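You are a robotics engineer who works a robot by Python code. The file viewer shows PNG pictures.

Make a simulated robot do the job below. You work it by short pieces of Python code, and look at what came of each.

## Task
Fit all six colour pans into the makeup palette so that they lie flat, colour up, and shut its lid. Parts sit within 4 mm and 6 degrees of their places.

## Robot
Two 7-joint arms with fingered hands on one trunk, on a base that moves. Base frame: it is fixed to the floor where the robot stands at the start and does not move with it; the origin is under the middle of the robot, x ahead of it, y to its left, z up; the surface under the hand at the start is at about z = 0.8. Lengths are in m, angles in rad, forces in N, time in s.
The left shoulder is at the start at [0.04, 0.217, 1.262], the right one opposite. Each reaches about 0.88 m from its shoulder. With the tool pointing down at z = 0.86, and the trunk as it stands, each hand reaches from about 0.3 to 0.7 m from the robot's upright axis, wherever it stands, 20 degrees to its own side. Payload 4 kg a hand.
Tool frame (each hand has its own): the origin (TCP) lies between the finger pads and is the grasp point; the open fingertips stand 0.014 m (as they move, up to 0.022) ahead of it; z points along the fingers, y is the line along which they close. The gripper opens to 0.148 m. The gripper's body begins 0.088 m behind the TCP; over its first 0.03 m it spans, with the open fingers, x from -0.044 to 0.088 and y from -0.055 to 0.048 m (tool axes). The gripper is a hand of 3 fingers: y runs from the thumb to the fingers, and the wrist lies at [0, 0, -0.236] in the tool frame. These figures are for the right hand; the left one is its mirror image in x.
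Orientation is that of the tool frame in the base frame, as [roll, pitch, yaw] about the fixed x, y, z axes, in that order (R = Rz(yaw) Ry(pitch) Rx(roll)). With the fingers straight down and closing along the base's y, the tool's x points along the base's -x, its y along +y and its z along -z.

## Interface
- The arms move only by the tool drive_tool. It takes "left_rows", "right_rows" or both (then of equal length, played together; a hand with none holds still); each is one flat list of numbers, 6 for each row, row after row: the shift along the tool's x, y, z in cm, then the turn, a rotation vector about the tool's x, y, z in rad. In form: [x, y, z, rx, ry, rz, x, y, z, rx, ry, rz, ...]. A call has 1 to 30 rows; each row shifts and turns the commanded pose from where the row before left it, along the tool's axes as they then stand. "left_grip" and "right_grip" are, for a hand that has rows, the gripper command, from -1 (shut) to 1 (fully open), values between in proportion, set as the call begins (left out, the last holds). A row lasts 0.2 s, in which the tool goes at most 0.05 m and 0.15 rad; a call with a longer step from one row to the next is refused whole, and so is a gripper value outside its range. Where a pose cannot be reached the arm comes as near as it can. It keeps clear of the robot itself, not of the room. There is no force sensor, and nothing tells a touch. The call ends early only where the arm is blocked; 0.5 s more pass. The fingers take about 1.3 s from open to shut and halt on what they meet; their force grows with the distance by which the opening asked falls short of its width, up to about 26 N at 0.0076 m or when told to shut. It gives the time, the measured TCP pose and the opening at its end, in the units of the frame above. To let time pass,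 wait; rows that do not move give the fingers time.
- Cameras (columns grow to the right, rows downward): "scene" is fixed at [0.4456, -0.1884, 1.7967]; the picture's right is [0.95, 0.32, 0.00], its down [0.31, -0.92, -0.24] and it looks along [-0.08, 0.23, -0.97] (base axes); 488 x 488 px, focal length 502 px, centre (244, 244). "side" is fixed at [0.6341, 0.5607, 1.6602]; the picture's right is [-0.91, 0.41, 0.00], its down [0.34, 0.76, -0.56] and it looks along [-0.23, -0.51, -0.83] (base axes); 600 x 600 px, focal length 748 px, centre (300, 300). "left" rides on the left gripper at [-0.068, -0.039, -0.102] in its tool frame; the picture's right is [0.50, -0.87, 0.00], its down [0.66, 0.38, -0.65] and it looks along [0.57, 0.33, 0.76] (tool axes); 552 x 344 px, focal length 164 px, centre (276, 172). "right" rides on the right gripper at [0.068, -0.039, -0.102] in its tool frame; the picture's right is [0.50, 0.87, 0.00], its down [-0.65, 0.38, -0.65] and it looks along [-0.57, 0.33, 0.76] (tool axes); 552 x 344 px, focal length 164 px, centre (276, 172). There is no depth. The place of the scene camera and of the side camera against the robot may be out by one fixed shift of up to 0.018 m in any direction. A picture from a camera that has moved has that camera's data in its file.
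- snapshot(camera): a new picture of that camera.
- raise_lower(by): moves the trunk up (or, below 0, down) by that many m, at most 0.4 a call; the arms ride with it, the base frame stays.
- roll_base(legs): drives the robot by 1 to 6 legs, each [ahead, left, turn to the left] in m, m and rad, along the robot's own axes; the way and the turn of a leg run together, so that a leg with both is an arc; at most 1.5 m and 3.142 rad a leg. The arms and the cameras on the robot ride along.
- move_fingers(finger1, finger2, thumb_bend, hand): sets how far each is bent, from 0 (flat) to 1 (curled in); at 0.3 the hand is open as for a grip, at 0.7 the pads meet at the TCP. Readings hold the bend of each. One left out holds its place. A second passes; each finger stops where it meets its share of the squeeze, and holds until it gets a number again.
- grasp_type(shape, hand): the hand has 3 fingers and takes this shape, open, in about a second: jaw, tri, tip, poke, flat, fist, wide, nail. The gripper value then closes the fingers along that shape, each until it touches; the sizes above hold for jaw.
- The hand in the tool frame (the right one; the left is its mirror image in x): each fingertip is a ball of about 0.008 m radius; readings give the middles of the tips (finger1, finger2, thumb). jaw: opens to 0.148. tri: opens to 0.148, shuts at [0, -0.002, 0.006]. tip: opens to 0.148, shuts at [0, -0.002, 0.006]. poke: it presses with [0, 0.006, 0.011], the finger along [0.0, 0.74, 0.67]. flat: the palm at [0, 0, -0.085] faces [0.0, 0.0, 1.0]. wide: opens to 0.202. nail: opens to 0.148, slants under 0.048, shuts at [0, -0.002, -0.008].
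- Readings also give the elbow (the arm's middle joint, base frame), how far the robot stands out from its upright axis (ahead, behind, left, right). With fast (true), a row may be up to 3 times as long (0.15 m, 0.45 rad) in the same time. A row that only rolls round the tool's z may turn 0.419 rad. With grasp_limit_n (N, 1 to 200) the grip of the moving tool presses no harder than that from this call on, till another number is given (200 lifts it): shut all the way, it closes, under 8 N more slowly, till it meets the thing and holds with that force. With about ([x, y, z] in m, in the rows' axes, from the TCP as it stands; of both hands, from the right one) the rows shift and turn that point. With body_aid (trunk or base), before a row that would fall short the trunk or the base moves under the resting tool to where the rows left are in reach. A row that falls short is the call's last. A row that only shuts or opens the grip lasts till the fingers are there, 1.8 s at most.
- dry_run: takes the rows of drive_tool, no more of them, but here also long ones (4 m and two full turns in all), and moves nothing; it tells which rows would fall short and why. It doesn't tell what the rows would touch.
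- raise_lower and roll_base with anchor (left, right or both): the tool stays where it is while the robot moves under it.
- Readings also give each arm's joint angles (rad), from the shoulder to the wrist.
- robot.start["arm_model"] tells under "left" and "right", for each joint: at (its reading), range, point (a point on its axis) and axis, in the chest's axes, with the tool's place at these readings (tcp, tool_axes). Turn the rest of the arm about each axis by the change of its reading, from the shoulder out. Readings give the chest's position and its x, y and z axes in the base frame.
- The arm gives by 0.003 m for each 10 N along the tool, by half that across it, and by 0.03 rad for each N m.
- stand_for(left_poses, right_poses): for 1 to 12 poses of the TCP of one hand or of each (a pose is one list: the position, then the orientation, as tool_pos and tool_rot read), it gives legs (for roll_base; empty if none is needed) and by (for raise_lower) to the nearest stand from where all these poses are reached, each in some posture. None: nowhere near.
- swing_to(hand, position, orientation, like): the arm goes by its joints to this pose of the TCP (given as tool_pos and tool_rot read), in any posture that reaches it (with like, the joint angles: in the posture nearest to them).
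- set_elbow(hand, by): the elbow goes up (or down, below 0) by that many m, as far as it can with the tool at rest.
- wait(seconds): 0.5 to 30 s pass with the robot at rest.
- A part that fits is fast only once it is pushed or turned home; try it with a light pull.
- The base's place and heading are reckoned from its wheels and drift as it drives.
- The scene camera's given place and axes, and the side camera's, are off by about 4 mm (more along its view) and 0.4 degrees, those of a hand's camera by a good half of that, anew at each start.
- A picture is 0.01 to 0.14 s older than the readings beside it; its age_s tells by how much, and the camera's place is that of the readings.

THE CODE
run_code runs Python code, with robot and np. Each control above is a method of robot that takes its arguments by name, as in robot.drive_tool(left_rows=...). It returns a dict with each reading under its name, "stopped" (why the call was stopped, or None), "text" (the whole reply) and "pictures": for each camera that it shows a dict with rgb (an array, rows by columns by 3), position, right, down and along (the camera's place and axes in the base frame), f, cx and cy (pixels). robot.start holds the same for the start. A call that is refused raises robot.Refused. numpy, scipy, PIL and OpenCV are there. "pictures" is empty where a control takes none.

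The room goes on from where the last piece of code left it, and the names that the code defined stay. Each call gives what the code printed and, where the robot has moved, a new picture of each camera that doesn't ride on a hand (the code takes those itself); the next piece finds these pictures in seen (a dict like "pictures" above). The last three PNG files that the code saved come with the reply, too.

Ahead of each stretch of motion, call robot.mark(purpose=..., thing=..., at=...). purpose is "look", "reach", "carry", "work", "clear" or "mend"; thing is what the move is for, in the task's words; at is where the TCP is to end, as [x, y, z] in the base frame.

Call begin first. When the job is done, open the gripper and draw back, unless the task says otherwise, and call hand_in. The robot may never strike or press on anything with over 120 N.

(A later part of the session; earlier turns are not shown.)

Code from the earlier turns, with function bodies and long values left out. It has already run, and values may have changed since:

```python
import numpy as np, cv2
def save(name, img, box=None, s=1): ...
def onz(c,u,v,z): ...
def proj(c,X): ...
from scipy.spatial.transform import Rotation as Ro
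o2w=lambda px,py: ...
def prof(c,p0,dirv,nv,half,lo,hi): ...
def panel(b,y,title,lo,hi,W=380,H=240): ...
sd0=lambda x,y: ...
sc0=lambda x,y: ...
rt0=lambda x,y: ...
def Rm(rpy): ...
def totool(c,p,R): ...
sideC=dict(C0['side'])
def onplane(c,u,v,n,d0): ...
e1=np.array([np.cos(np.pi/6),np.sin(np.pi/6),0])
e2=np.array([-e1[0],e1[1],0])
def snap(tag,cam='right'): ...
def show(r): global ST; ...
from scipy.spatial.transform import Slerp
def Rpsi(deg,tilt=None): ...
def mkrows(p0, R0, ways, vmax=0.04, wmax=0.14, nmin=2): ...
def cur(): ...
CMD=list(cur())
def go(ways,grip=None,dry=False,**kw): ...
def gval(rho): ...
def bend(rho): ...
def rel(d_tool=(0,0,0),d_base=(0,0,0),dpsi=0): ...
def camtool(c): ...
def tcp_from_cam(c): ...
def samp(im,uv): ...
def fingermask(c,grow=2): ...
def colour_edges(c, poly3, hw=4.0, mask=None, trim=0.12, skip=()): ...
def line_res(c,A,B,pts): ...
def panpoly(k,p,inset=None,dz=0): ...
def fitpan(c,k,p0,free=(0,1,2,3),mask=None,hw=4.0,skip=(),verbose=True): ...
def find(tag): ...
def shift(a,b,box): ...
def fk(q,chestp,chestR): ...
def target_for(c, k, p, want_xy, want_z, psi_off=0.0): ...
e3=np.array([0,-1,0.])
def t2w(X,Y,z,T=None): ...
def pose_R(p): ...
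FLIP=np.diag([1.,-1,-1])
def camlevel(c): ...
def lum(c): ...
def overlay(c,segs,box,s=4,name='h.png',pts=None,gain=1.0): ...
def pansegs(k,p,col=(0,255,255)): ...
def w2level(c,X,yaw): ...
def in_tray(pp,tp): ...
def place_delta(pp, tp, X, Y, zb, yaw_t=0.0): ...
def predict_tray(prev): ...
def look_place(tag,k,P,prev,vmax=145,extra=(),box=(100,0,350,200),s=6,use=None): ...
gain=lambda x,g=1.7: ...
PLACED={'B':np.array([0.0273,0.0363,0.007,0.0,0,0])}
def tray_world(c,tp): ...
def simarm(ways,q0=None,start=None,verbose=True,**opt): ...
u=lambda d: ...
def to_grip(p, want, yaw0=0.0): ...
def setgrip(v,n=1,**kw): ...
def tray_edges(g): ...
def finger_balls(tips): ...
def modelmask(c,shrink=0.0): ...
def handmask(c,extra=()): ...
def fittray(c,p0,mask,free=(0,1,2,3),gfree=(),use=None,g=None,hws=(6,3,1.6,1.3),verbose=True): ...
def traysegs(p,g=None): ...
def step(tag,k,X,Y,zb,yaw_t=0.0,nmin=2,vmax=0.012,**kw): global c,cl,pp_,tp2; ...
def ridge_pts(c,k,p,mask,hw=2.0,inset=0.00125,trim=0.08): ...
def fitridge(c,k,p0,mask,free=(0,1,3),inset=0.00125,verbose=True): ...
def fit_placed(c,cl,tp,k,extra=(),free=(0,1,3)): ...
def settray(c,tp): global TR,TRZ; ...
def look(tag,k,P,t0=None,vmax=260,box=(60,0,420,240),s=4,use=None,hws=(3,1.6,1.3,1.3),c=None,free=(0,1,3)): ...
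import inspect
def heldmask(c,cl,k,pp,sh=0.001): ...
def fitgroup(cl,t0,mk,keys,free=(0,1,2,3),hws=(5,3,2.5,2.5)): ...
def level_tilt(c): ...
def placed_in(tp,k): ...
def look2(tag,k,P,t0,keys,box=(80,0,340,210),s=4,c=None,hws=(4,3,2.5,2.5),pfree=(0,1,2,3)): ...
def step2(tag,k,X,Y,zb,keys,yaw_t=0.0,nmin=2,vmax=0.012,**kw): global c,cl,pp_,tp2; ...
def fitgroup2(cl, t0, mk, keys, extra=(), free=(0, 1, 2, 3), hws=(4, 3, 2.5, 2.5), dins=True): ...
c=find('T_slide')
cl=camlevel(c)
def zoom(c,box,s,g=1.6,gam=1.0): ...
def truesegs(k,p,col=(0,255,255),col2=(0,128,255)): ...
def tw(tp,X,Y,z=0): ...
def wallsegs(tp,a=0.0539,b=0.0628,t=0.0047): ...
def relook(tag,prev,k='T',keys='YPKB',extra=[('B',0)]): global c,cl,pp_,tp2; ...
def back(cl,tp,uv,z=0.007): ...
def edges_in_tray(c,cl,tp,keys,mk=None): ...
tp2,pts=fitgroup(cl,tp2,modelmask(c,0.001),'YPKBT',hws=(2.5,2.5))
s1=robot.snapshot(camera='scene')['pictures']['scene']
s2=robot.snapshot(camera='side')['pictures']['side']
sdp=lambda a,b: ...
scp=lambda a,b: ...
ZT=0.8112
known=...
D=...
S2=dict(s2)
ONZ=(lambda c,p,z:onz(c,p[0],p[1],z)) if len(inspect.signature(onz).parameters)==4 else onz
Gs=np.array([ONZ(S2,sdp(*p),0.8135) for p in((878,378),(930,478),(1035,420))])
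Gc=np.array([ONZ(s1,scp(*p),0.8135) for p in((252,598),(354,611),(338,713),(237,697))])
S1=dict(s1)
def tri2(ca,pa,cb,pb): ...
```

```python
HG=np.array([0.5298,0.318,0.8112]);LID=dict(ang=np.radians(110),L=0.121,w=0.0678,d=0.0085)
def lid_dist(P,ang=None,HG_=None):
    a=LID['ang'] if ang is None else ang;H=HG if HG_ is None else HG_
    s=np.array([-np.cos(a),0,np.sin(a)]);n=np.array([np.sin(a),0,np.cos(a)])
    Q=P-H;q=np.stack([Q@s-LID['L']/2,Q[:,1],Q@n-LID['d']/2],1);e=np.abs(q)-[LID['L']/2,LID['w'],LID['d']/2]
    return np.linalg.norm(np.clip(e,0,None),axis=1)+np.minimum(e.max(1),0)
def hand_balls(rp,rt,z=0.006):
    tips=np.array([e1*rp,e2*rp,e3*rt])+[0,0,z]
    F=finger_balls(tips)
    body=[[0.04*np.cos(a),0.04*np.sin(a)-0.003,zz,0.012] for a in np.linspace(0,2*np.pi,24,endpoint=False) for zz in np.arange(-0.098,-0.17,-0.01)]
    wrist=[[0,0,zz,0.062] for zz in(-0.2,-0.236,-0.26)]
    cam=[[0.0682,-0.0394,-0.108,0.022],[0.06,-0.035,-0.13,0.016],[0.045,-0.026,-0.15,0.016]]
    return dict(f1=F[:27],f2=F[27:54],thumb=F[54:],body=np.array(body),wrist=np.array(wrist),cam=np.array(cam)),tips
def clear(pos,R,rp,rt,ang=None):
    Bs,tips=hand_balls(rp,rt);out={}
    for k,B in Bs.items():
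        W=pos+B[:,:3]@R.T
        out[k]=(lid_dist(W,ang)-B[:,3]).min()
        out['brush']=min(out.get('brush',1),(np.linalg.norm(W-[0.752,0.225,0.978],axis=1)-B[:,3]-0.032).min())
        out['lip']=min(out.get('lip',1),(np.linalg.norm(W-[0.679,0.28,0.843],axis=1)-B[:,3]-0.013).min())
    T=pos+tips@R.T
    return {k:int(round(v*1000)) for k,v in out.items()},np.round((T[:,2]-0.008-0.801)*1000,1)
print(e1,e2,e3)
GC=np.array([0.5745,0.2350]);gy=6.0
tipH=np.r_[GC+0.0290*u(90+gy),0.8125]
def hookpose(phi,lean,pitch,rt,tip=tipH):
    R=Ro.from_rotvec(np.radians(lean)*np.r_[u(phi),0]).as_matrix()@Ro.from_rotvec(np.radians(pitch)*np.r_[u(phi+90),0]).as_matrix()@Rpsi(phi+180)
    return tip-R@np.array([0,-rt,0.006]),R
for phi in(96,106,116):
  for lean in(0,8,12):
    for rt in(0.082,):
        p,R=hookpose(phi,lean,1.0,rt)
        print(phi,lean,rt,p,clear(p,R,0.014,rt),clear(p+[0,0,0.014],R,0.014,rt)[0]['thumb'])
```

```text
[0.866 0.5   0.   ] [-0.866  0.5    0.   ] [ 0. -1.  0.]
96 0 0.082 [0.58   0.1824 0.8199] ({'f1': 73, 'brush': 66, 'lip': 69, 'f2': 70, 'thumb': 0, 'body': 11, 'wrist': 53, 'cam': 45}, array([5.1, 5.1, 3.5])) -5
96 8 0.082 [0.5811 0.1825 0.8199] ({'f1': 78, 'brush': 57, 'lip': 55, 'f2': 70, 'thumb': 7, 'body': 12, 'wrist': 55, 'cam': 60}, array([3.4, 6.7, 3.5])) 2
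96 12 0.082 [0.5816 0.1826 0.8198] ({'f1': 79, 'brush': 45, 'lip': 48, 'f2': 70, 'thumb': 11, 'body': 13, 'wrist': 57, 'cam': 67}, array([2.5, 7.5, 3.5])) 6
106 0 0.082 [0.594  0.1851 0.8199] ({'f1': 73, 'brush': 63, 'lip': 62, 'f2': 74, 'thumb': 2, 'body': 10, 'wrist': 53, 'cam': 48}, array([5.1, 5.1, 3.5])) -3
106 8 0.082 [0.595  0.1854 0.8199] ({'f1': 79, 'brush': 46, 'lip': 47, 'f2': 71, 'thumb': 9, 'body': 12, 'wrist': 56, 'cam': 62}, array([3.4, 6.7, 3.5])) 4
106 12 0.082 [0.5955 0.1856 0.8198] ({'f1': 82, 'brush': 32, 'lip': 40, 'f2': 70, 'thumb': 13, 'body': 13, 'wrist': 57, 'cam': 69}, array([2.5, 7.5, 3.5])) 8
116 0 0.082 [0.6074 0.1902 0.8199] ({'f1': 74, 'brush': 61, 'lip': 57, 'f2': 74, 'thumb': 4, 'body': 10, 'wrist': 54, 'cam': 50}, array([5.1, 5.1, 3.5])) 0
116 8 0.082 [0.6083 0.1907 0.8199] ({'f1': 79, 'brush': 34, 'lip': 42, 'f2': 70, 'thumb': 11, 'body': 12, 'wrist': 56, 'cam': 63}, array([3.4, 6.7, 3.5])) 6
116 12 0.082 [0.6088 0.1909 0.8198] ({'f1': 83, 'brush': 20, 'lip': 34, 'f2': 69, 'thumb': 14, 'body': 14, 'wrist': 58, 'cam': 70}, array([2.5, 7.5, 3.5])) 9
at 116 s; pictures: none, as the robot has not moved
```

```python
pH,RH=hookpose(96,12,1.0,0.081)
hov=pH-RH[:,2]*0.016+np.array([0.003,-0.004,0])
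p0=CMD[0].copy()
wG=[(p0+[0,0,0.016],CMD[1],0.3),
    (np.array([0.447,0.325,0.862]),Rpsi(122)),
    (np.array([0.462,0.225,0.868]),Rpsi(172)),
    (np.array([0.520,0.172,0.862]),Rpsi(218)),
    (np.array([0.575,0.165,0.848]),Ro.from_rotvec([0,np.radians(8),0]).as_matrix()@Rpsi(255)),
    (hov,RH)]
rows,pp,RR=mkrows(CMD[0],CMD[1],wG,vmax=0.045,wmax=0.146)
print(len(rows),hov)
for p,R in zip(pp,RR): print(np.round(p,3),*clear(p,R,0.028,0.084))
o=simarm(wG,vmax=0.045,wmax=0.146)
pG=t2w(-0.0178,-0.0272-0.0174,0.835)
o=simarm(wG+[(np.array([0.583,0.17,0.82]),Rpsi(276)),(np.array([0.47,0.17,0.85]),Rpsi(272)),(pG,Rpsi(269.4))],vmax=0.045,wmax=0.146)
print(clear(pG,Rpsi(269.4),0.014,0.042))
go(wG,dry=True,vmax=0.045,wmax=0.146)
```

```text
25 [0.5877 0.1802 0.8354]
[0.449 0.374 0.829] {'f1': 95, 'brush': 247, 'lip': 195, 'f2': 39, 'thumb': 71, 'body': 65, 'wrist': 98, 'cam': 159} [13.8 13.8 13.8]
[0.449 0.374 0.836] {'f1': 96, 'brush': 248, 'lip': 196, 'f2': 42, 'thumb': 73, 'body': 68, 'wrist': 103, 'cam': 162} [21.5 21.5 21.5]
[0.449 0.374 0.847] {'f1': 99, 'brush': 250, 'lip': 200, 'f2': 47, 'thumb': 72, 'body': 72, 'wrist': 110, 'cam': 165} [31.8 31.8 31.8]
[0.449 0.366 0.853] {'f1': 103, 'brush': 248, 'lip': 192, 'f2': 52, 'thumb': 64, 'body': 74, 'wrist': 115, 'cam': 162} [37.9 37.9 37.9]
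[0.448 0.351 0.857] {'f1': 106, 'brush': 243, 'lip': 181, 'f2': 58, 'thumb': 55, 'body': 76, 'wrist': 119, 'cam': 157} [42.5 42.5 42.5]
[0.447 0.335 0.861] {'f1': 108, 'brush': 238, 'lip': 172, 'f2': 65, 'thumb': 47, 'body': 77, 'wrist': 122, 'cam': 150} [45.7 45.7 45.7]
[0.447 0.32  0.863] {'f1': 109, 'brush': 233, 'lip': 163, 'f2': 70, 'thumb': 38, 'body': 78, 'wrist': 123, 'cam': 142} [47.6 47.6 47.6]
[0.448 0.304 0.864] {'f1': 108, 'brush': 223, 'lip': 155, 'f2': 75, 'thumb': 29, 'body': 77, 'wrist': 124, 'cam': 133} [49.1 49.1 49.1]
[0.45  0.286 0.866] {'f1': 106, 'brush': 214, 'lip': 147, 'f2': 77, 'thumb': 24, 'body': 76, 'wrist': 124, 'cam': 126} [50.5 50.5 50.5]
[0.452 0.268 0.867] {'f1': 102, 'brush': 206, 'lip': 141, 'f2': 79, 'thumb': 23, 'body': 74, 'wrist': 123, 'cam': 121} [51.6 51.6 51.6]
[0.456 0.25  0.867] {'f1': 99, 'brush': 198, 'lip': 136, 'f2': 80, 'thumb': 24, 'body': 72, 'wrist': 122, 'cam': 118} [52.4 52.4 52.4]
[0.459 0.234 0.868] {'f1': 98, 'brush': 192, 'lip': 131, 'f2': 80, 'thumb': 26, 'body': 70, 'wrist': 120, 'cam': 116} [52.9 52.9 52.9]
[0.463 0.222 0.868] {'f1': 98, 'brush': 186, 'lip': 126, 'f2': 80, 'thumb': 26, 'body': 68, 'wrist': 119, 'cam': 114} [53. 53. 53.]
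[0.47  0.209 0.868] {'f1': 97, 'brush': 179, 'lip': 119, 'f2': 78, 'thumb': 26, 'body': 66, 'wrist': 117, 'cam': 110} [52.6 52.6 52.6]
[0.48  0.198 0.867] {'f1': 97, 'brush': 171, 'lip': 112, 'f2': 76, 'thumb': 26, 'body': 62, 'wrist': 115, 'cam': 107} [51.7 51.7 51.7]
[0.492 0.187 0.866] {'f1': 97, 'brush': 163, 'lip': 104, 'f2': 74, 'thumb': 26, 'body': 58, 'wrist': 111, 'cam': 104} [50.5 50.5 50.5]
[0.504 0.178 0.864] {'f1': 97, 'brush': 148, 'lip': 96, 'f2': 73, 'thumb': 25, 'body': 55, 'wrist': 108, 'cam': 102} [49.1 49.1 49.1]
[0.517 0.173 0.862] {'f1': 98, 'brush': 131, 'lip': 88, 'f2': 73, 'thumb': 23, 'body': 51, 'wrist': 105, 'cam': 98} [47.5 47.5 47.5]
[0.528 0.17  0.861] {'f1': 97, 'brush': 112, 'lip': 81, 'f2': 73, 'thumb': 20, 'body': 46, 'wrist': 101, 'cam': 93} [45.4 46.3 44.7]
[0.542 0.168 0.858] {'f1': 98, 'brush': 91, 'lip': 74, 'f2': 73, 'thumb': 19, 'body': 42, 'wrist': 97, 'cam': 91} [42.3 44.6 41.1]
[0.555 0.166 0.855] {'f1': 99, 'brush': 73, 'lip': 68, 'f2': 75, 'thumb': 20, 'body': 39, 'wrist': 93, 'cam': 90} [38.6 42.3 37.3]
[0.567 0.165 0.851] {'f1': 101, 'brush': 57, 'lip': 65, 'f2': 78, 'thumb': 22, 'body': 38, 'wrist': 91, 'cam': 90} [34.3 39.5 33.4]
[0.576 0.165 0.848] {'f1': 100, 'brush': 46, 'lip': 67, 'f2': 82, 'thumb': 22, 'body': 37, 'wrist': 89, 'cam': 88} [29.8 36.5 29.7]
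[0.582 0.169 0.843] {'f1': 96, 'brush': 40, 'lip': 69, 'f2': 81, 'thumb': 18, 'body': 32, 'wrist': 85, 'cam': 83} [24.7 32.8 25.7]
[0.586 0.176 0.838] {'f1': 89, 'brush': 39, 'lip': 70, 'f2': 76, 'thumb': 14, 'body': 24, 'wrist': 77, 'cam': 76} [18.8 28.3 21.3]
[0.588 0.18  0.835] {'f1': 85, 'brush': 40, 'lip': 62, 'f2': 73, 'thumb': 11, 'body': 19, 'wrist': 73, 'cam': 73} [15.7 25.8 19.1]
q end [ 1.3896  0.6616 -1.937   1.2448 -1.801   1.4404 -1.1062] 
q min [ 1.0186  0.3299 -1.937   1.2448 -2.6994  1.3747 -1.1062] 
q max [ 1.3992  0.8726 -1.39    1.9879 -1.801   1.9262  2.6257] 
elbow end [ 0.4895 -0.0084  1.198 ] elbow min y -0.083 min z 1.082
q end [ 1.3572  0.5745 -1.9268  1.8568 -2.2951  1.3968 -0.1291] 
q min [ 1.0186  0.3299 -1.9905  1.2756 -2.6994  1.2383 -1.0702] 
q max [ 1.4159  0.8727 -1.3902  2.0217 -1.8234  1.9295  2.6255] 
elbow end [0.4901 0.0223 1.1851] elbow min y -0.083 min z 1.082
({'f1': 45, 'brush': 195, 'lip': 154, 'f2': 80, 'thumb': 68, 'body': 64, 'wrist': 100, 'cam': 31}, array([20., 20., 20.]))
25 rows every row is in reach
right fingertips at the last pose, as now bent (base frame): [[0.611, 0.17, 0.824], [0.564, 0.164, 0.834], [0.577, 0.261, 0.828]]
at 116 s; pictures: scene, side
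```

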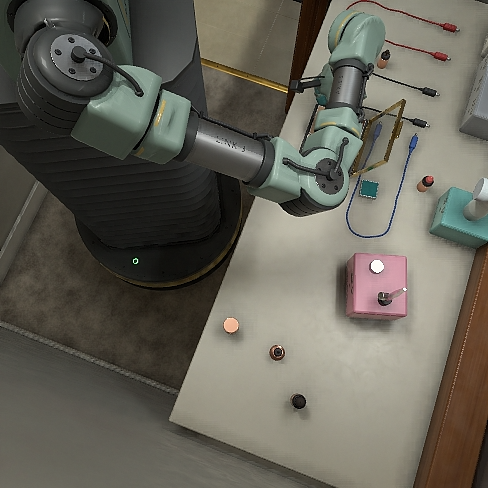

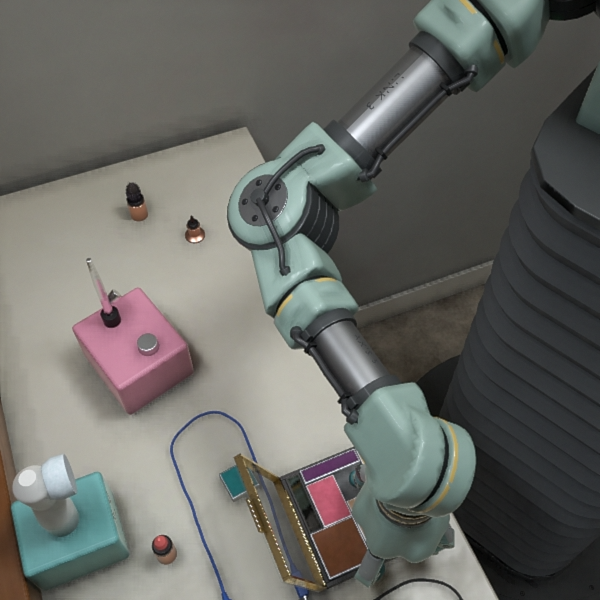

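```python
robot.mark(purpose='reach',thing='teal colour pan',at=[float(x) for x in pH])
go(wG,vmax=0.045,wmax=0.146,grasp_limit_n=200)
r=robot.move_fingers(finger1=0.67,finger2=0.67,hand='right');show(r)
c=snap('G_hover');cl=camlevel(c)
p0=np.r_[w2level(c,[0.5745,0.235,0.8125],np.radians(6)),level_tilt(c)]
print(p0*1000)
overlay(cl,pansegs('G',p0),(40,20,380,260),3,gain=1.3)
```

```text
t 121.8 stopped None pos [0.5885 0.1803 0.8348] psi -83.78 z axis [-0.2041 -0.043  -0.978 ]
  bend [0.59, 0.59, 0.36] gap 0.0799 rho [27.7318 28.6623 77.8016] z [6.3 5.6 5.1]
  q [1.398, 0.681, -1.932, 1.29, -1.82, 1.445, -1.079] elbow [0.4919, -0.0136, 1.1963] chest z 1.2599
  rows 25 err mm [ 0.7653  0.1123 -0.5987] rot deg [-0.2281 -0.0492  0.008 ]
t 122.6 stopped None pos [0.5885 0.1804 0.8349] psi -83.84 z axis [-0.2041 -0.0428 -0.978 ]
  bend [0.67, 0.67, 0.36] gap 0.0707 rho [13.8062 13.6953 76.901 ] z [6.  6.2 4.7]
  q [1.398, 0.681, -1.932, 1.29, -1.82, 1.445, -1.077] elbow [0.4919, -0.0136, 1.1963] chest z 1.2599
[  -2.8682   55.5666  -20.8819   -1.5236   18.1425 -205.6244]
at 123 s; pictures: scene, side, h.png
```

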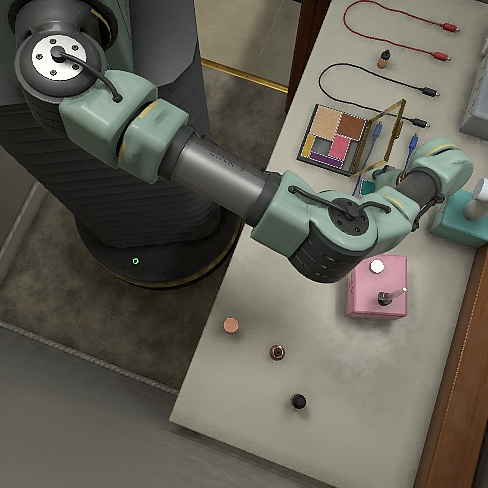

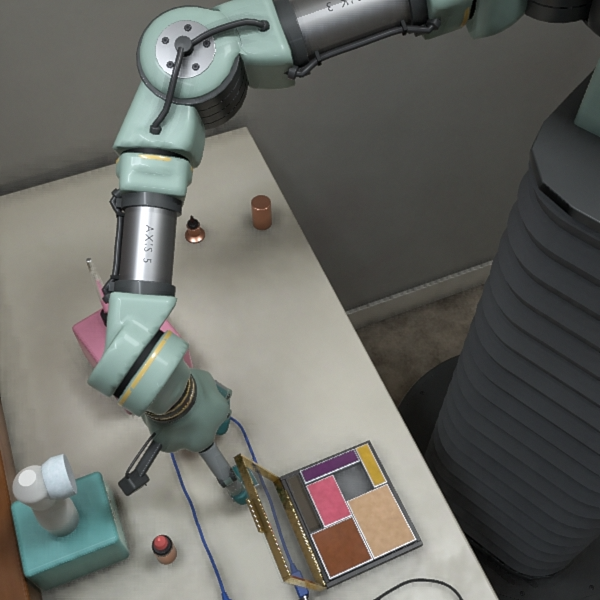

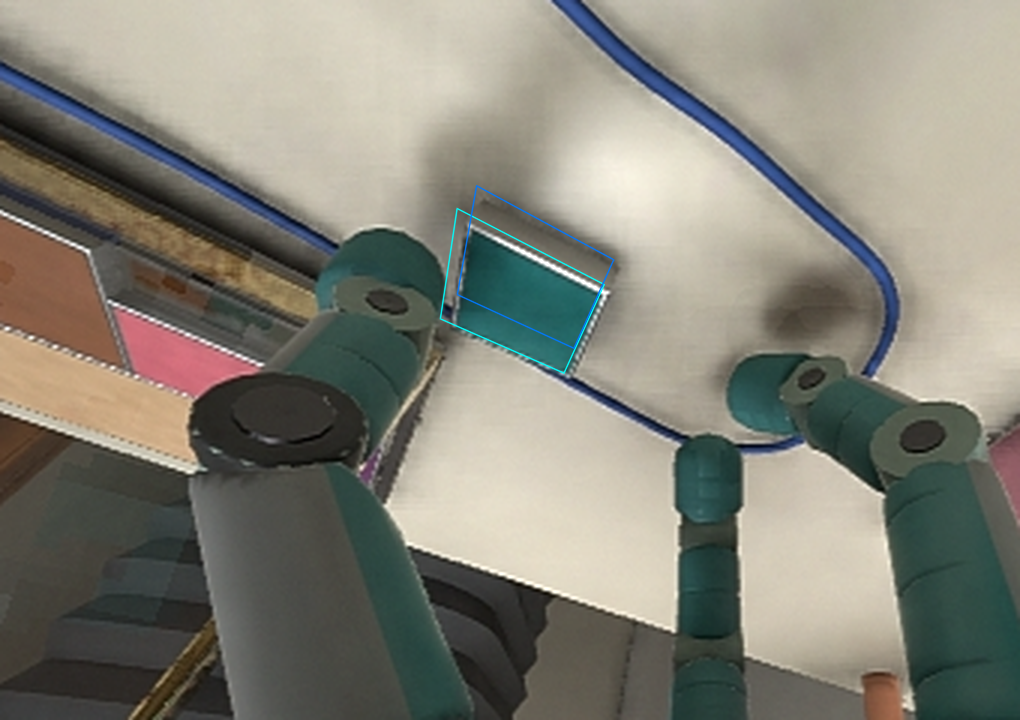

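```python
mk=modelmask(c,0.001)
pG_=fitpan(cl,'G',p0+[-0.002,-0.002,0,0,0,0],mask=mk,free=(0,1,3))
pG_=fitpan(cl,'G',pG_,mask=mk,free=(0,1,2,3))
pr=fitridge(cl,'G',pG_,modelmask(c,0.003),free=(0,1,2,3))
overlay(cl,truesegs('G',pG_),(160,60,280,170),8,gain=1.3)
def l2w(c,p):
    tp,tR=tcp_from_cam(c);ax=tR@FLIP@pose_R(p)[:,0]
    return tp+tR@FLIP@p[:3],np.degrees(np.arctan2(ax[1],ax[0]))
print(l2w(c,pG_),l2w(c,pr),tcp_from_cam(c)[0])
def l2cmd(p):
    ax=CMD[1]@FLIP@pose_R(p)[:,0]
    return CMD[0]+CMD[1]@FLIP@p[:3],np.degrees(np.arctan2(ax[1],ax[0]))
print(l2cmd(pG_))
print('thumb',CMD[0]+CMD[1]@c['tips'][2])
```

```text
G xyz mm [ -4.56  52.91 -20.88] yaw,tx,ty deg [  0.95   1.04 -11.78] n [11 20 14 24] rms px 0.31
G xyz mm [ -3.87  52.92 -19.6 ] yaw,tx,ty deg [  0.13   1.04 -11.78] n [ 7 20 14 24] rms px 0.28
G ridge xyz [ -4.77  53.12 -21.94] yaw,tx,ty [  0.67   1.04 -11.78] {0: (9, -0.03), 1: (5, 0.02), 2: (11, 0.0), 3: (42, 0.01)}
(array([0.5741, 0.2323, 0.814 ]), np.float64(6.109823203331964)) (array([0.5727, 0.2323, 0.8119]), np.float64(6.651419599914202)) [0.5874 0.1809 0.8334]
(array([0.5742, 0.2316, 0.8161]), np.float64(6.229404230070843))
thumb [0.5788 0.2565 0.8294]
at 123 s; pictures: h.png
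```

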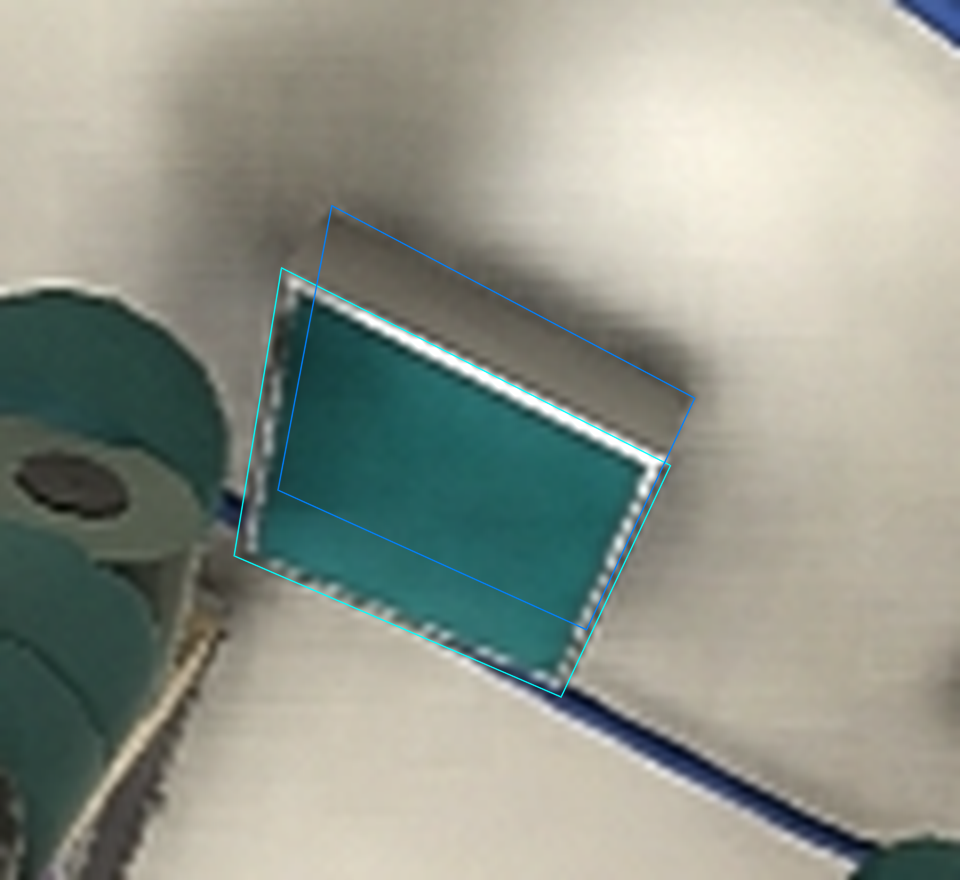

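```python
pG_=(pG_+pr)/2
Gw,gyaw=l2cmd(pG_);print(Gw,gyaw)
tipw=Gw+np.r_[0.0292*u(90+gyaw),0.0003]
tpos=tipw-CMD[1]@c['tips'][2]
print((tpos-CMD[0])*1000,clear(tpos+[0,0.0007,-0.002],CMD[1],0.014,0.077))
go([(tpos,CMD[1])],vmax=0.008,nmin=3)
c=snap('G_hook');cl=camlevel(c)
def fitG(c,p0,box=(140,60,300,190),s=6):
    cl=camlevel(c);mk=modelmask(c,0.001);p0=np.r_[p0[:4],level_tilt(c)]
    p1=fitpan(cl,'G',p0,mask=mk,free=(0,1,3));p1=fitpan(cl,'G',p1,mask=mk,free=(0,1,2,3))
    try: p2=fitridge(cl,'G',p1,modelmask(c,0.003),free=(0,1,2,3))
    except Exception as e: p2=p1;print('no ridge')
    overlay(cl,truesegs('G',p1),box,s,gain=1.3)
    return p1,p2
Rl=FLIP@CMD[1].T
p1,p2=fitG(c,np.r_[Rl@(Gw-CMD[0]),pG_[3]])
for p in(p1,p2):
    d=pose_R(p).T@(FLIP@c['tips'][2]-p[:3]);print('thumb in G frame',d*1000,l2w(c,p))
```

```text
[0.5735 0.2316 0.8151] 6.500209985889802
[ -8.6069   4.1677 -14.0265] ({'f1': 76, 'brush': 47, 'lip': 47, 'f2': 67, 'thumb': 8, 'body': 10, 'wrist': 55, 'cam': 64}, array([2.1, 7.1, 3.2]))
t 124.0 stopped None pos [0.5793 0.1859 0.8205] psi -83.84 z axis [-0.2041 -0.0428 -0.978 ]
  bend [0.67, 0.67, 0.36] gap 0.0706 rho [13.8062 13.6953 76.901 ] z [6.  6.2 4.7]
  q [1.37, 0.67, -1.929, 1.3, -1.831, 1.417, -1.04] elbow [0.4924, -0.0118, 1.191] chest z 1.2599
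  rows 4 err mm [ 0.1722  1.5446 -0.8723] rot deg [-0.2281 -0.0491 -0.0493]
G xyz mm [ 1.29 46.87 -5.45] yaw,tx,ty deg [  0.76   1.06 -11.92] n [17 22 15 27] rms px 0.27
G xyz mm [ 1.32 46.86 -5.4 ] yaw,tx,ty deg [  0.74   1.06 -11.92] n [17 22 15 27] rms px 0.27
G ridge xyz [ 0.7  47.14 -7.1 ] yaw,tx,ty [  0.68   1.06 -11.92] {0: (23, -0.01), 2: (10, 0.01), 3: (47, -0.02)}
thumb in G frame [-0.4214 30.057   0.3263] (array([0.5734, 0.2316, 0.814 ]), np.float64(6.796389200685108))
thumb in G frame [ 0.5    29.7988  1.8635] (array([0.5724, 0.2317, 0.8124]), np.float64(6.736456821083206))
at 124 s; pictures: scene, side, h.png
```

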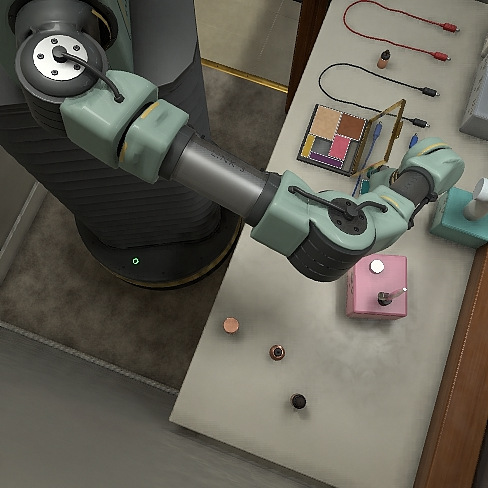

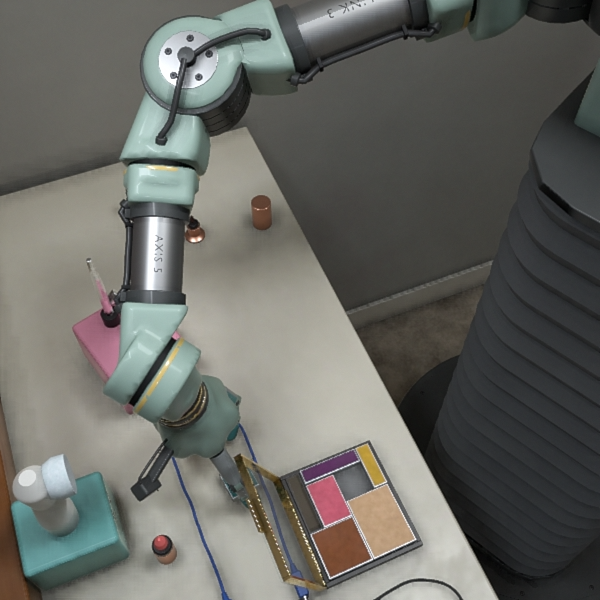

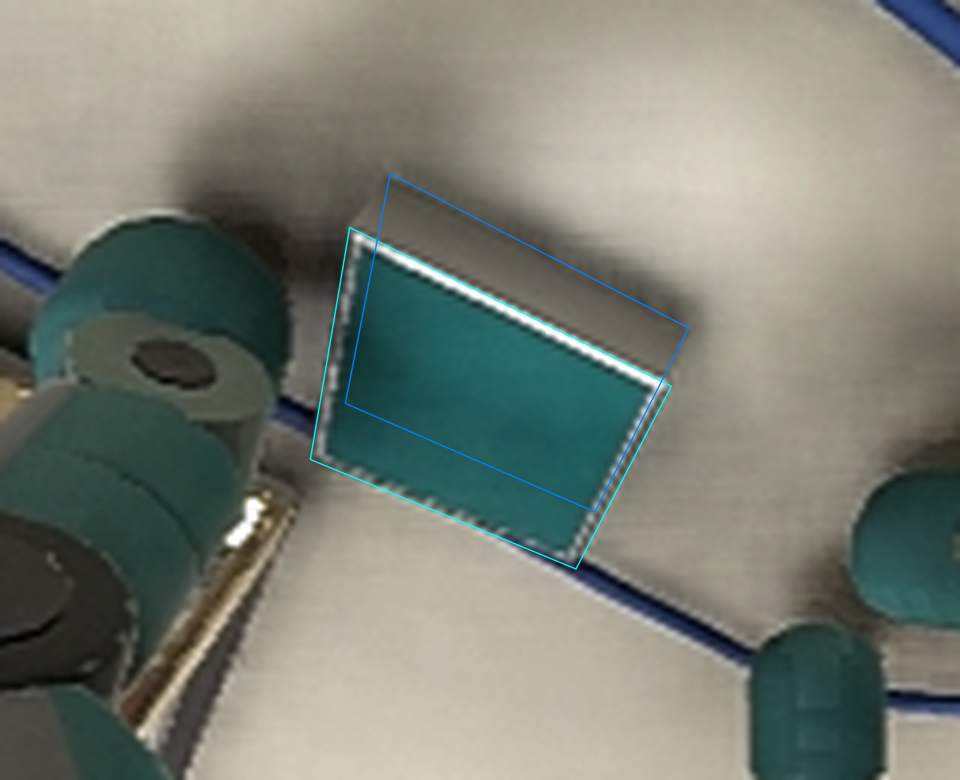

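```python
robot.mark(purpose='work',thing='teal colour pan',at=[float(x) for x in CMD[0]+[0.0015,-0.014,-0.003]])
r=robot.move_fingers(thumb_bend=0.49,hand='right');show(r)
c=snap('G_drawn');cl=camlevel(c)
p0=(p1+p2)/2;p0[1]=-c['tips'][2][1]-0.0255
p1,p2=fitG(c,p0)
for p in(p1,p2):
    d=pose_R(p).T@(FLIP@c['tips'][2]-p[:3]);print('thumb in G frame',d*1000,l2w(c,p))
```

```text
t 124.9 stopped None pos [0.5792 0.1849 0.8211] psi -83.84 z axis [-0.2041 -0.0428 -0.978 ]
  bend [0.67, 0.67, 0.49] gap 0.0403 rho [13.8062 13.6953 46.701 ] z [6.  6.2 6.3]
  q [1.37, 0.672, -1.929, 1.3, -1.831, 1.415, -1.042] elbow [0.4924, -0.0118, 1.191] chest z 1.2599
G xyz mm [ 2.11 20.48 -6.25] yaw,tx,ty deg [  4.32   1.2  -11.86] n [ 6 19  6 23] rms px 0.21
G xyz mm [ 2.29 20.54 -5.91] yaw,tx,ty deg [  4.33   1.2  -11.86] n [ 6 19  6 23] rms px 0.21
G ridge xyz [ 1.87 20.57 -6.91] yaw,tx,ty [  3.92   1.2  -11.86] {0: (21, 0.07), 1: (15, -0.08), 2: (9, 0.1), 3: (40, -0.02)}
thumb in G frame [-0.6875 26.2827 -0.3882] (array([0.5767, 0.2044, 0.8135]), np.float64(10.399155974414237))
thumb in G frame [-0.2695 26.2177  0.4981] (array([0.5761, 0.2043, 0.8126]), np.float64(9.984790874487041))
at 125 s; pictures: scene, side, h.png
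```

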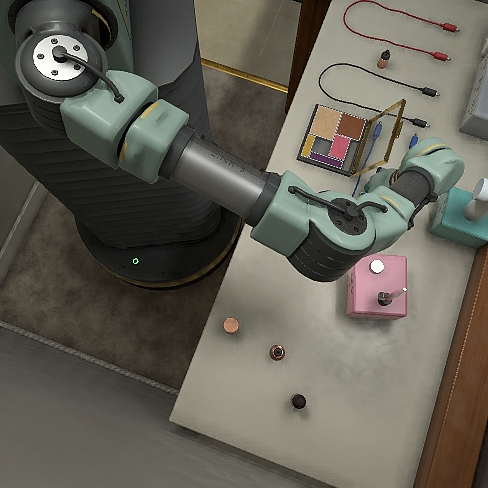

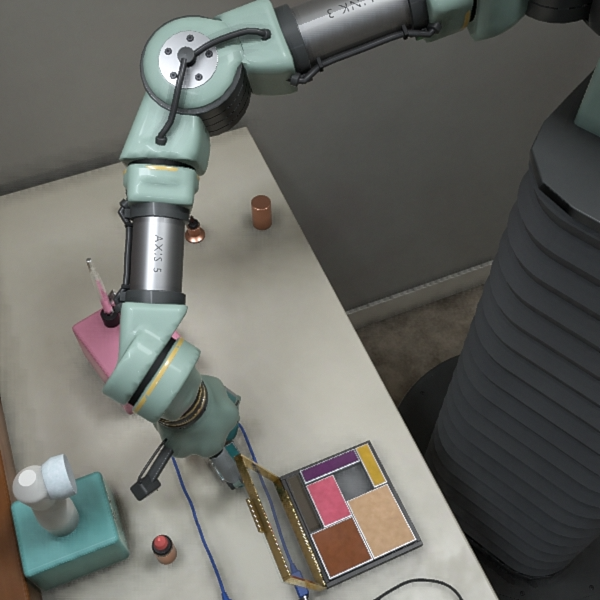

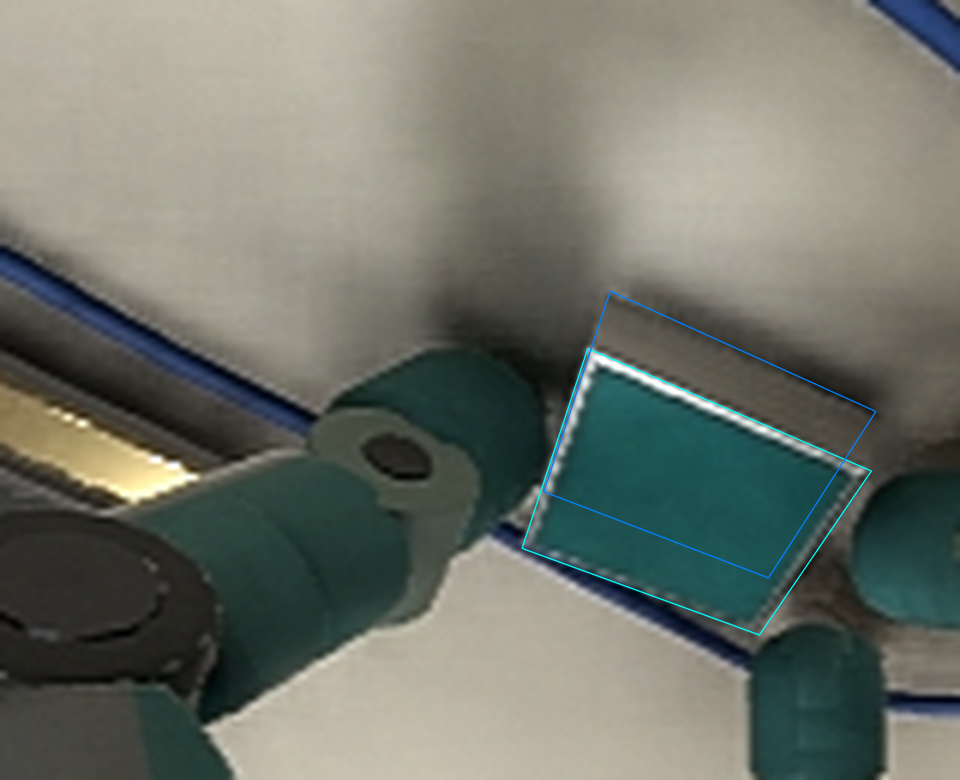

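```python
pG_=(p1+p2)/2
Gw,gyaw=l2cmd(pG_);print(Gw,gyaw)
Rg=Rpsi(270+gyaw)
Gn=Gw-np.r_[0.016*u(90+gyaw),0]
tpos=Gn-Rg@FLIP@np.array([0.0,0.0205,-0.0043])
Rmid=Slerp([0,1],Ro.from_matrix([CMD[1],Rg]))(0.4).as_matrix()
mid=CMD[0]*0.4+tpos*0.6
ways=[(mid,Rmid),(tpos,Rg)]
rows,pp,RR=mkrows(CMD[0],CMD[1],ways,vmax=0.006,wmax=0.06)
for p,R in zip(pp,RR): print(np.round(p,4),*clear(p+[0,0.0007,-0.002],R,0.014,0.047))
print(clear(tpos+[0,0,0.018],Rg,0.014,0.043))
go(ways,vmax=0.006,wmax=0.06,grasp_limit_n=4)
c=snap('G_pre');cl=camlevel(c)
p1,p2=fitG(c,np.array([0,0.0205,-0.0043,0]))
for p in(p1,p2):
    d=pose_R(p).T@(FLIP@c['tips'][2]-p[:3]);print('thumb in G frame',d*1000,l2w(c,p))
```

```text
[0.5776 0.2047 0.8143] 10.205933406811099
[0.5791 0.1844 0.8214] {'f1': 76, 'brush': 47, 'lip': 47, 'f2': 67, 'thumb': 9, 'body': 10, 'wrist': 55, 'cam': 64} [2.1 7.1 3.7]
[0.5802 0.1811 0.8208] {'f1': 79, 'brush': 51, 'lip': 50, 'f2': 71, 'thumb': 9, 'body': 13, 'wrist': 56, 'cam': 63} [1.8 6.2 3.2]
[0.5818 0.1759 0.8199] {'f1': 84, 'brush': 58, 'lip': 57, 'f2': 77, 'thumb': 10, 'body': 18, 'wrist': 58, 'cam': 60} [1.3 4.6 2.5]
[0.583  0.1723 0.8192] {'f1': 86, 'brush': 61, 'lip': 63, 'f2': 81, 'thumb': 11, 'body': 22, 'wrist': 59, 'cam': 56} [1.3 3.3 2. ]
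[0.5838 0.1696 0.8188] {'f1': 87, 'brush': 64, 'lip': 69, 'f2': 84, 'thumb': 12, 'body': 25, 'wrist': 60, 'cam': 52} [1.4 2.1 1.7]
[0.5841 0.1688 0.8186] {'f1': 87, 'brush': 66, 'lip': 72, 'f2': 85, 'thumb': 12, 'body': 26, 'wrist': 61, 'cam': 50} [1.6 1.6 1.6]
({'f1': 86, 'brush': 59, 'lip': 88, 'f2': 84, 'thumb': 10, 'body': 29, 'wrist': 77, 'cam': 53}, array([21.6, 21.6, 21.6]))
t 126.5 stopped None pos [0.5834 0.1695 0.8175] psi -79.74 z axis [ 0.0003 -0.0016 -1.    ]
  bend [0.67, 0.67, 0.49] gap 0.0403 rho [13.8062 13.6953 46.701 ] z [6.  6.2 6.3]
  q [1.375, 0.787, -1.946, 1.55, -2.063, 1.243, -0.815] elbow [0.4808, -0.0544, 1.1971] chest z 1.2599
  rows 5 err mm [-0.6846  0.6734 -1.119 ] rot deg [-0.0898 -0.0162  0.05  ]
G xyz mm [ 0.59 20.03 -4.3 ] yaw,tx,ty deg [1.42 0.   0.01] n [ 9 19  4 22] rms px 0.30
G xyz mm [ 1.48 20.17 -2.73] yaw,tx,ty deg [1.5  0.   0.01] n [10 20  4 23] rms px 0.20
G ridge xyz [ 0.49 20.21 -4.79] yaw,tx,ty [1.02 0.   0.01] {0: (32, 0.01), 1: (1, -0.3), 2: (5, 0.07), 3: (39, 0.01)}
thumb in G frame [-1.089  26.5676 -3.5712] (array([0.5806, 0.1883, 0.8131]), np.float64(11.649792529746266))
thumb in G frame [-0.3189 26.5047 -1.5151] (array([0.5796, 0.1882, 0.811 ]), np.float64(11.17294580327225))
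at 126 s; pictures: scene, side, h.png
```

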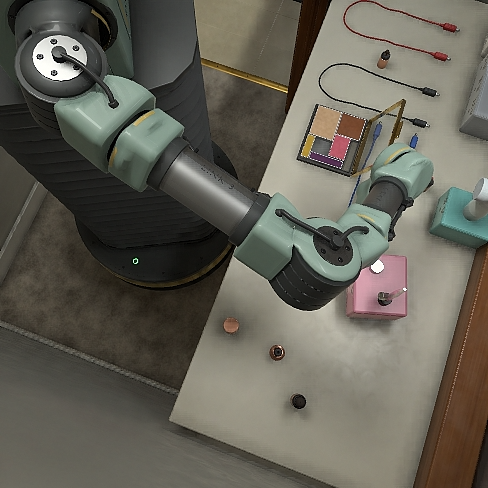

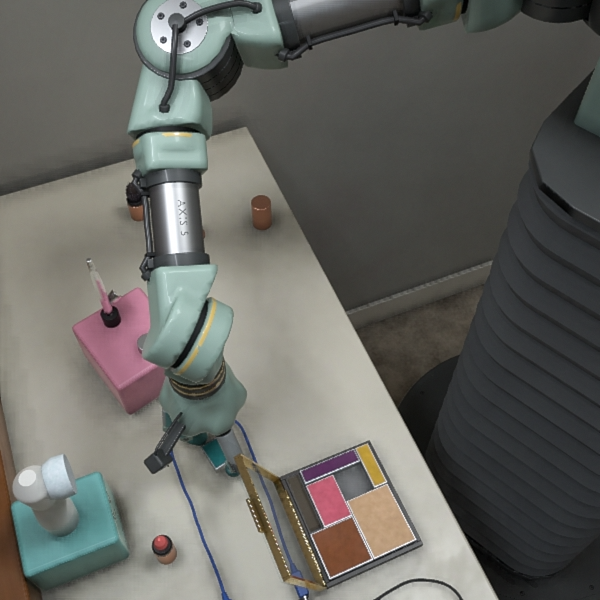

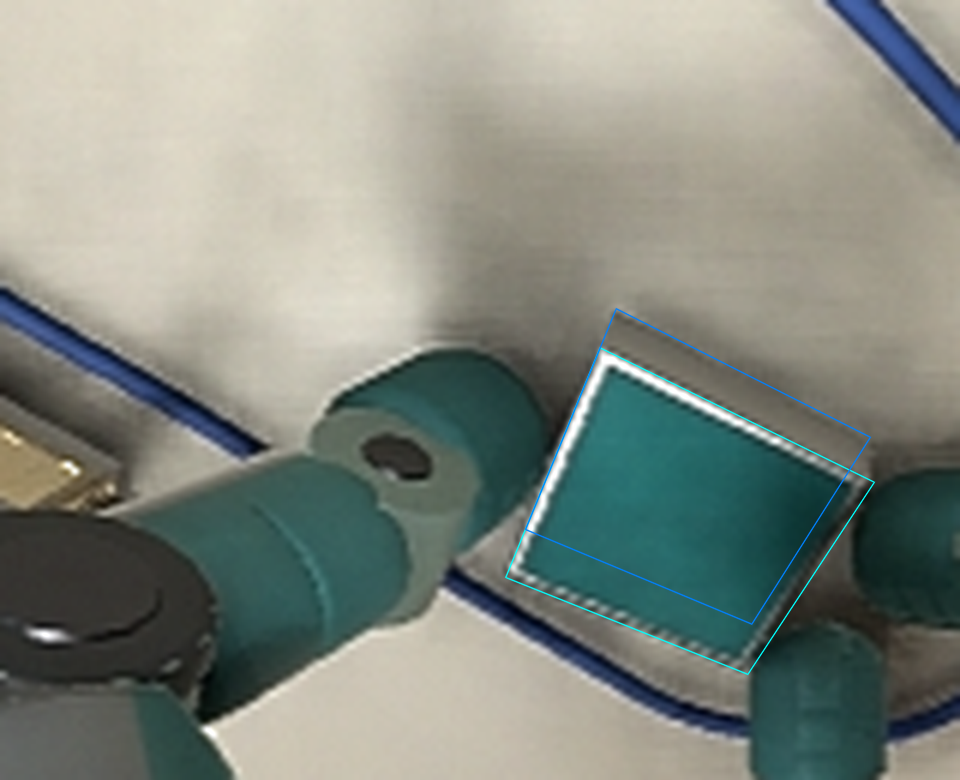

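```python
robot.mark(purpose='reach',thing='teal colour pan',at=[float(x) for x in CMD[0]])
r=robot.move_fingers(thumb_bend=0.565,hand='right');show(r)
c=snap('G_grip');cl=camlevel(c)
p1,p2=fitG(c,np.array([0.0007,0.017,-0.004,0]))
print(c['tips']*1000)
```

```text
t 127.6 stopped None pos [0.5833 0.1698 0.8179] psi -79.74 z axis [-0.0007 -0.0017 -1.    ]
  bend [0.67, 0.67, 0.52] gap 0.0348 rho [13.8062 13.6953 42.5011] z [6.  6.2 5.8]
  q [1.377, 0.787, -1.946, 1.55, -2.063, 1.243, -0.817] elbow [0.4811, -0.0531, 1.1967] chest z 1.2599
G xyz mm [ 1.13 15.94 -4.  ] yaw,tx,ty deg [ 1.29  0.   -0.02] n [ 9 18  2 21] rms px 0.48
G xyz mm [ 2.71 16.22 -1.07] yaw,tx,ty deg [ 0.98  0.   -0.02] n [ 9 19  1 22] rms px 0.22
G ridge xyz [ 1.93 16.22 -2.54] yaw,tx,ty [ 0.55  0.   -0.02] {0: (32, -0.03), 1: (7, 0.02), 3: (34, 0.0)}
[[ 11.9   7.    6. ]
 [-12.    6.6   6.2]
 [  0.3 -42.5   5.8]]
at 128 s; pictures: scene, side, h.png
```

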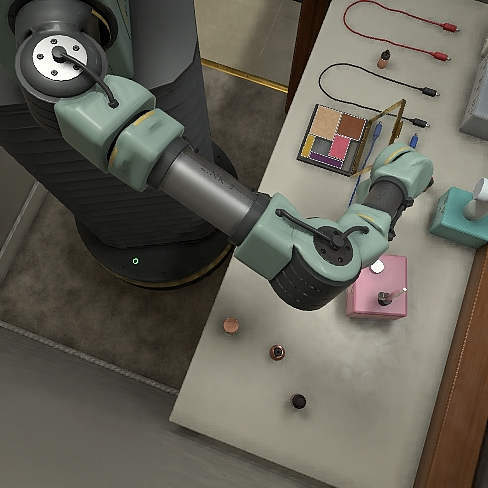

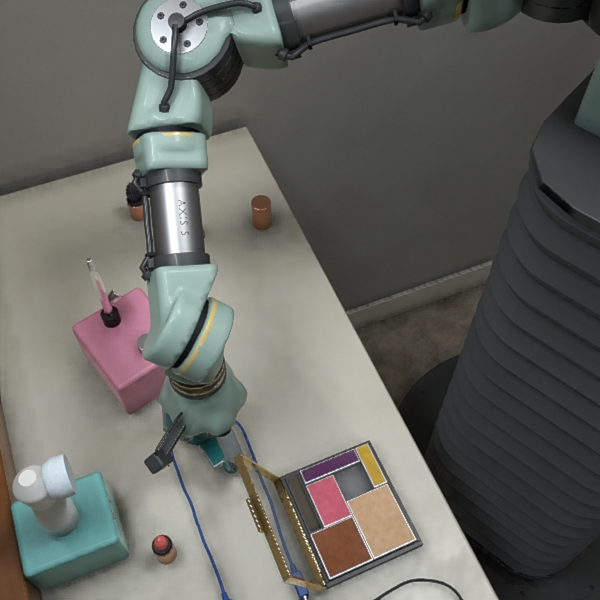

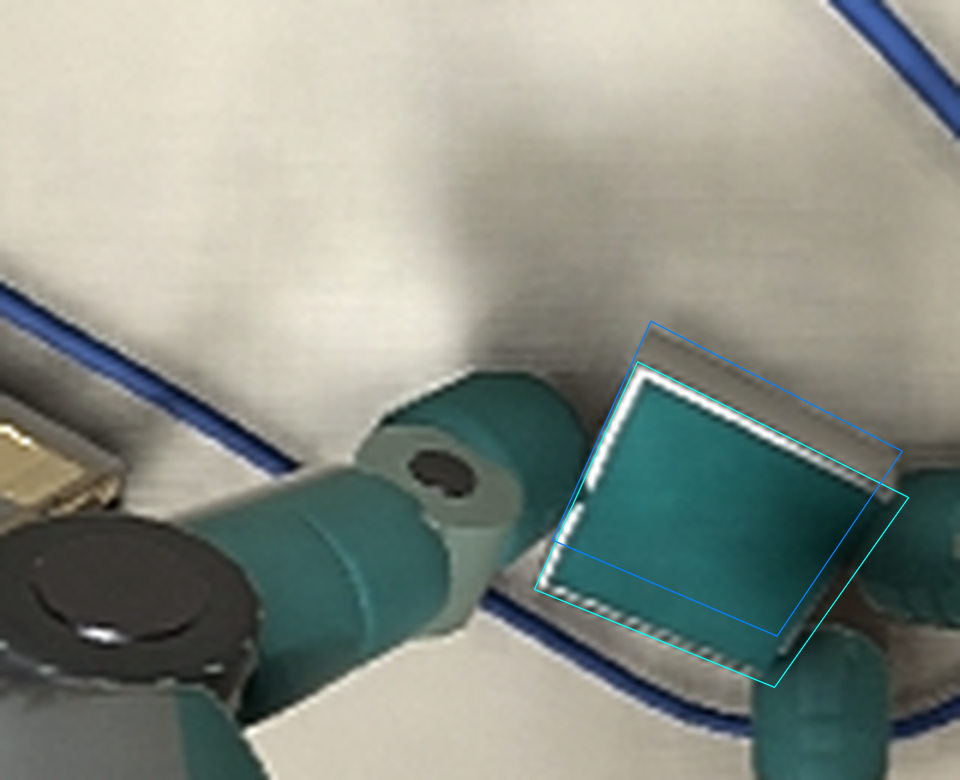

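```python
pGp=t2w(-0.0178,-0.0272-0.016,0.832)
robot.mark(purpose='carry',thing='teal colour pan',at=[float(x) for x in pGp])
go([rel(d_base=(0,-0.001,0.018))],vmax=0.008,nmin=3)
c=snap('G_lift');cl=camlevel(c)
p1,p2=fitG(c,np.array([0.001,0.016,-0.004,0]))
print(c['tips']*1000)
save('h2.png',np.hstack([zoom(find(t),(200,90,310,190),6,1.3) for t in('G_grip','G_lift')]))
```

```text
t 128.8 stopped None pos [0.583  0.1695 0.8359] psi -79.74 z axis [ 0.0003 -0.0016 -1.    ]
  bend [0.67, 0.67, 0.52] gap 0.0348 rho [13.8062 13.6953 42.5011] z [6.  6.2 5.8]
  q [1.414, 0.806, -1.948, 1.588, -2.061, 1.276, -0.819] elbow [0.4825, -0.0616, 1.2088] chest z 1.2599
  rows 4 err mm [-1.0846  1.6734 -0.719 ] rot deg [-0.0898 -0.0162  0.05  ]
G xyz mm [ 0.89 16.32 -4.  ] yaw,tx,ty deg [ 1.34  0.06 -0.  ] n [ 8 19  1 22] rms px 0.40
G xyz mm [ 2.26 16.53 -1.48] yaw,tx,ty deg [ 1.07  0.06 -0.  ] n [ 8 19  1 22] rms px 0.19
G ridge xyz [ -71.64    8.29 -156.36] yaw,tx,ty [ 0.32  0.06 -0.  ] {0: (5, -0.0), 3: (7, -0.0)}
[[ 11.9   7.    6. ]
 [-12.    6.6   6.2]
 [  0.3 -42.5   5.8]]
at 129 s; pictures: scene, side, h.png, h2.png
```

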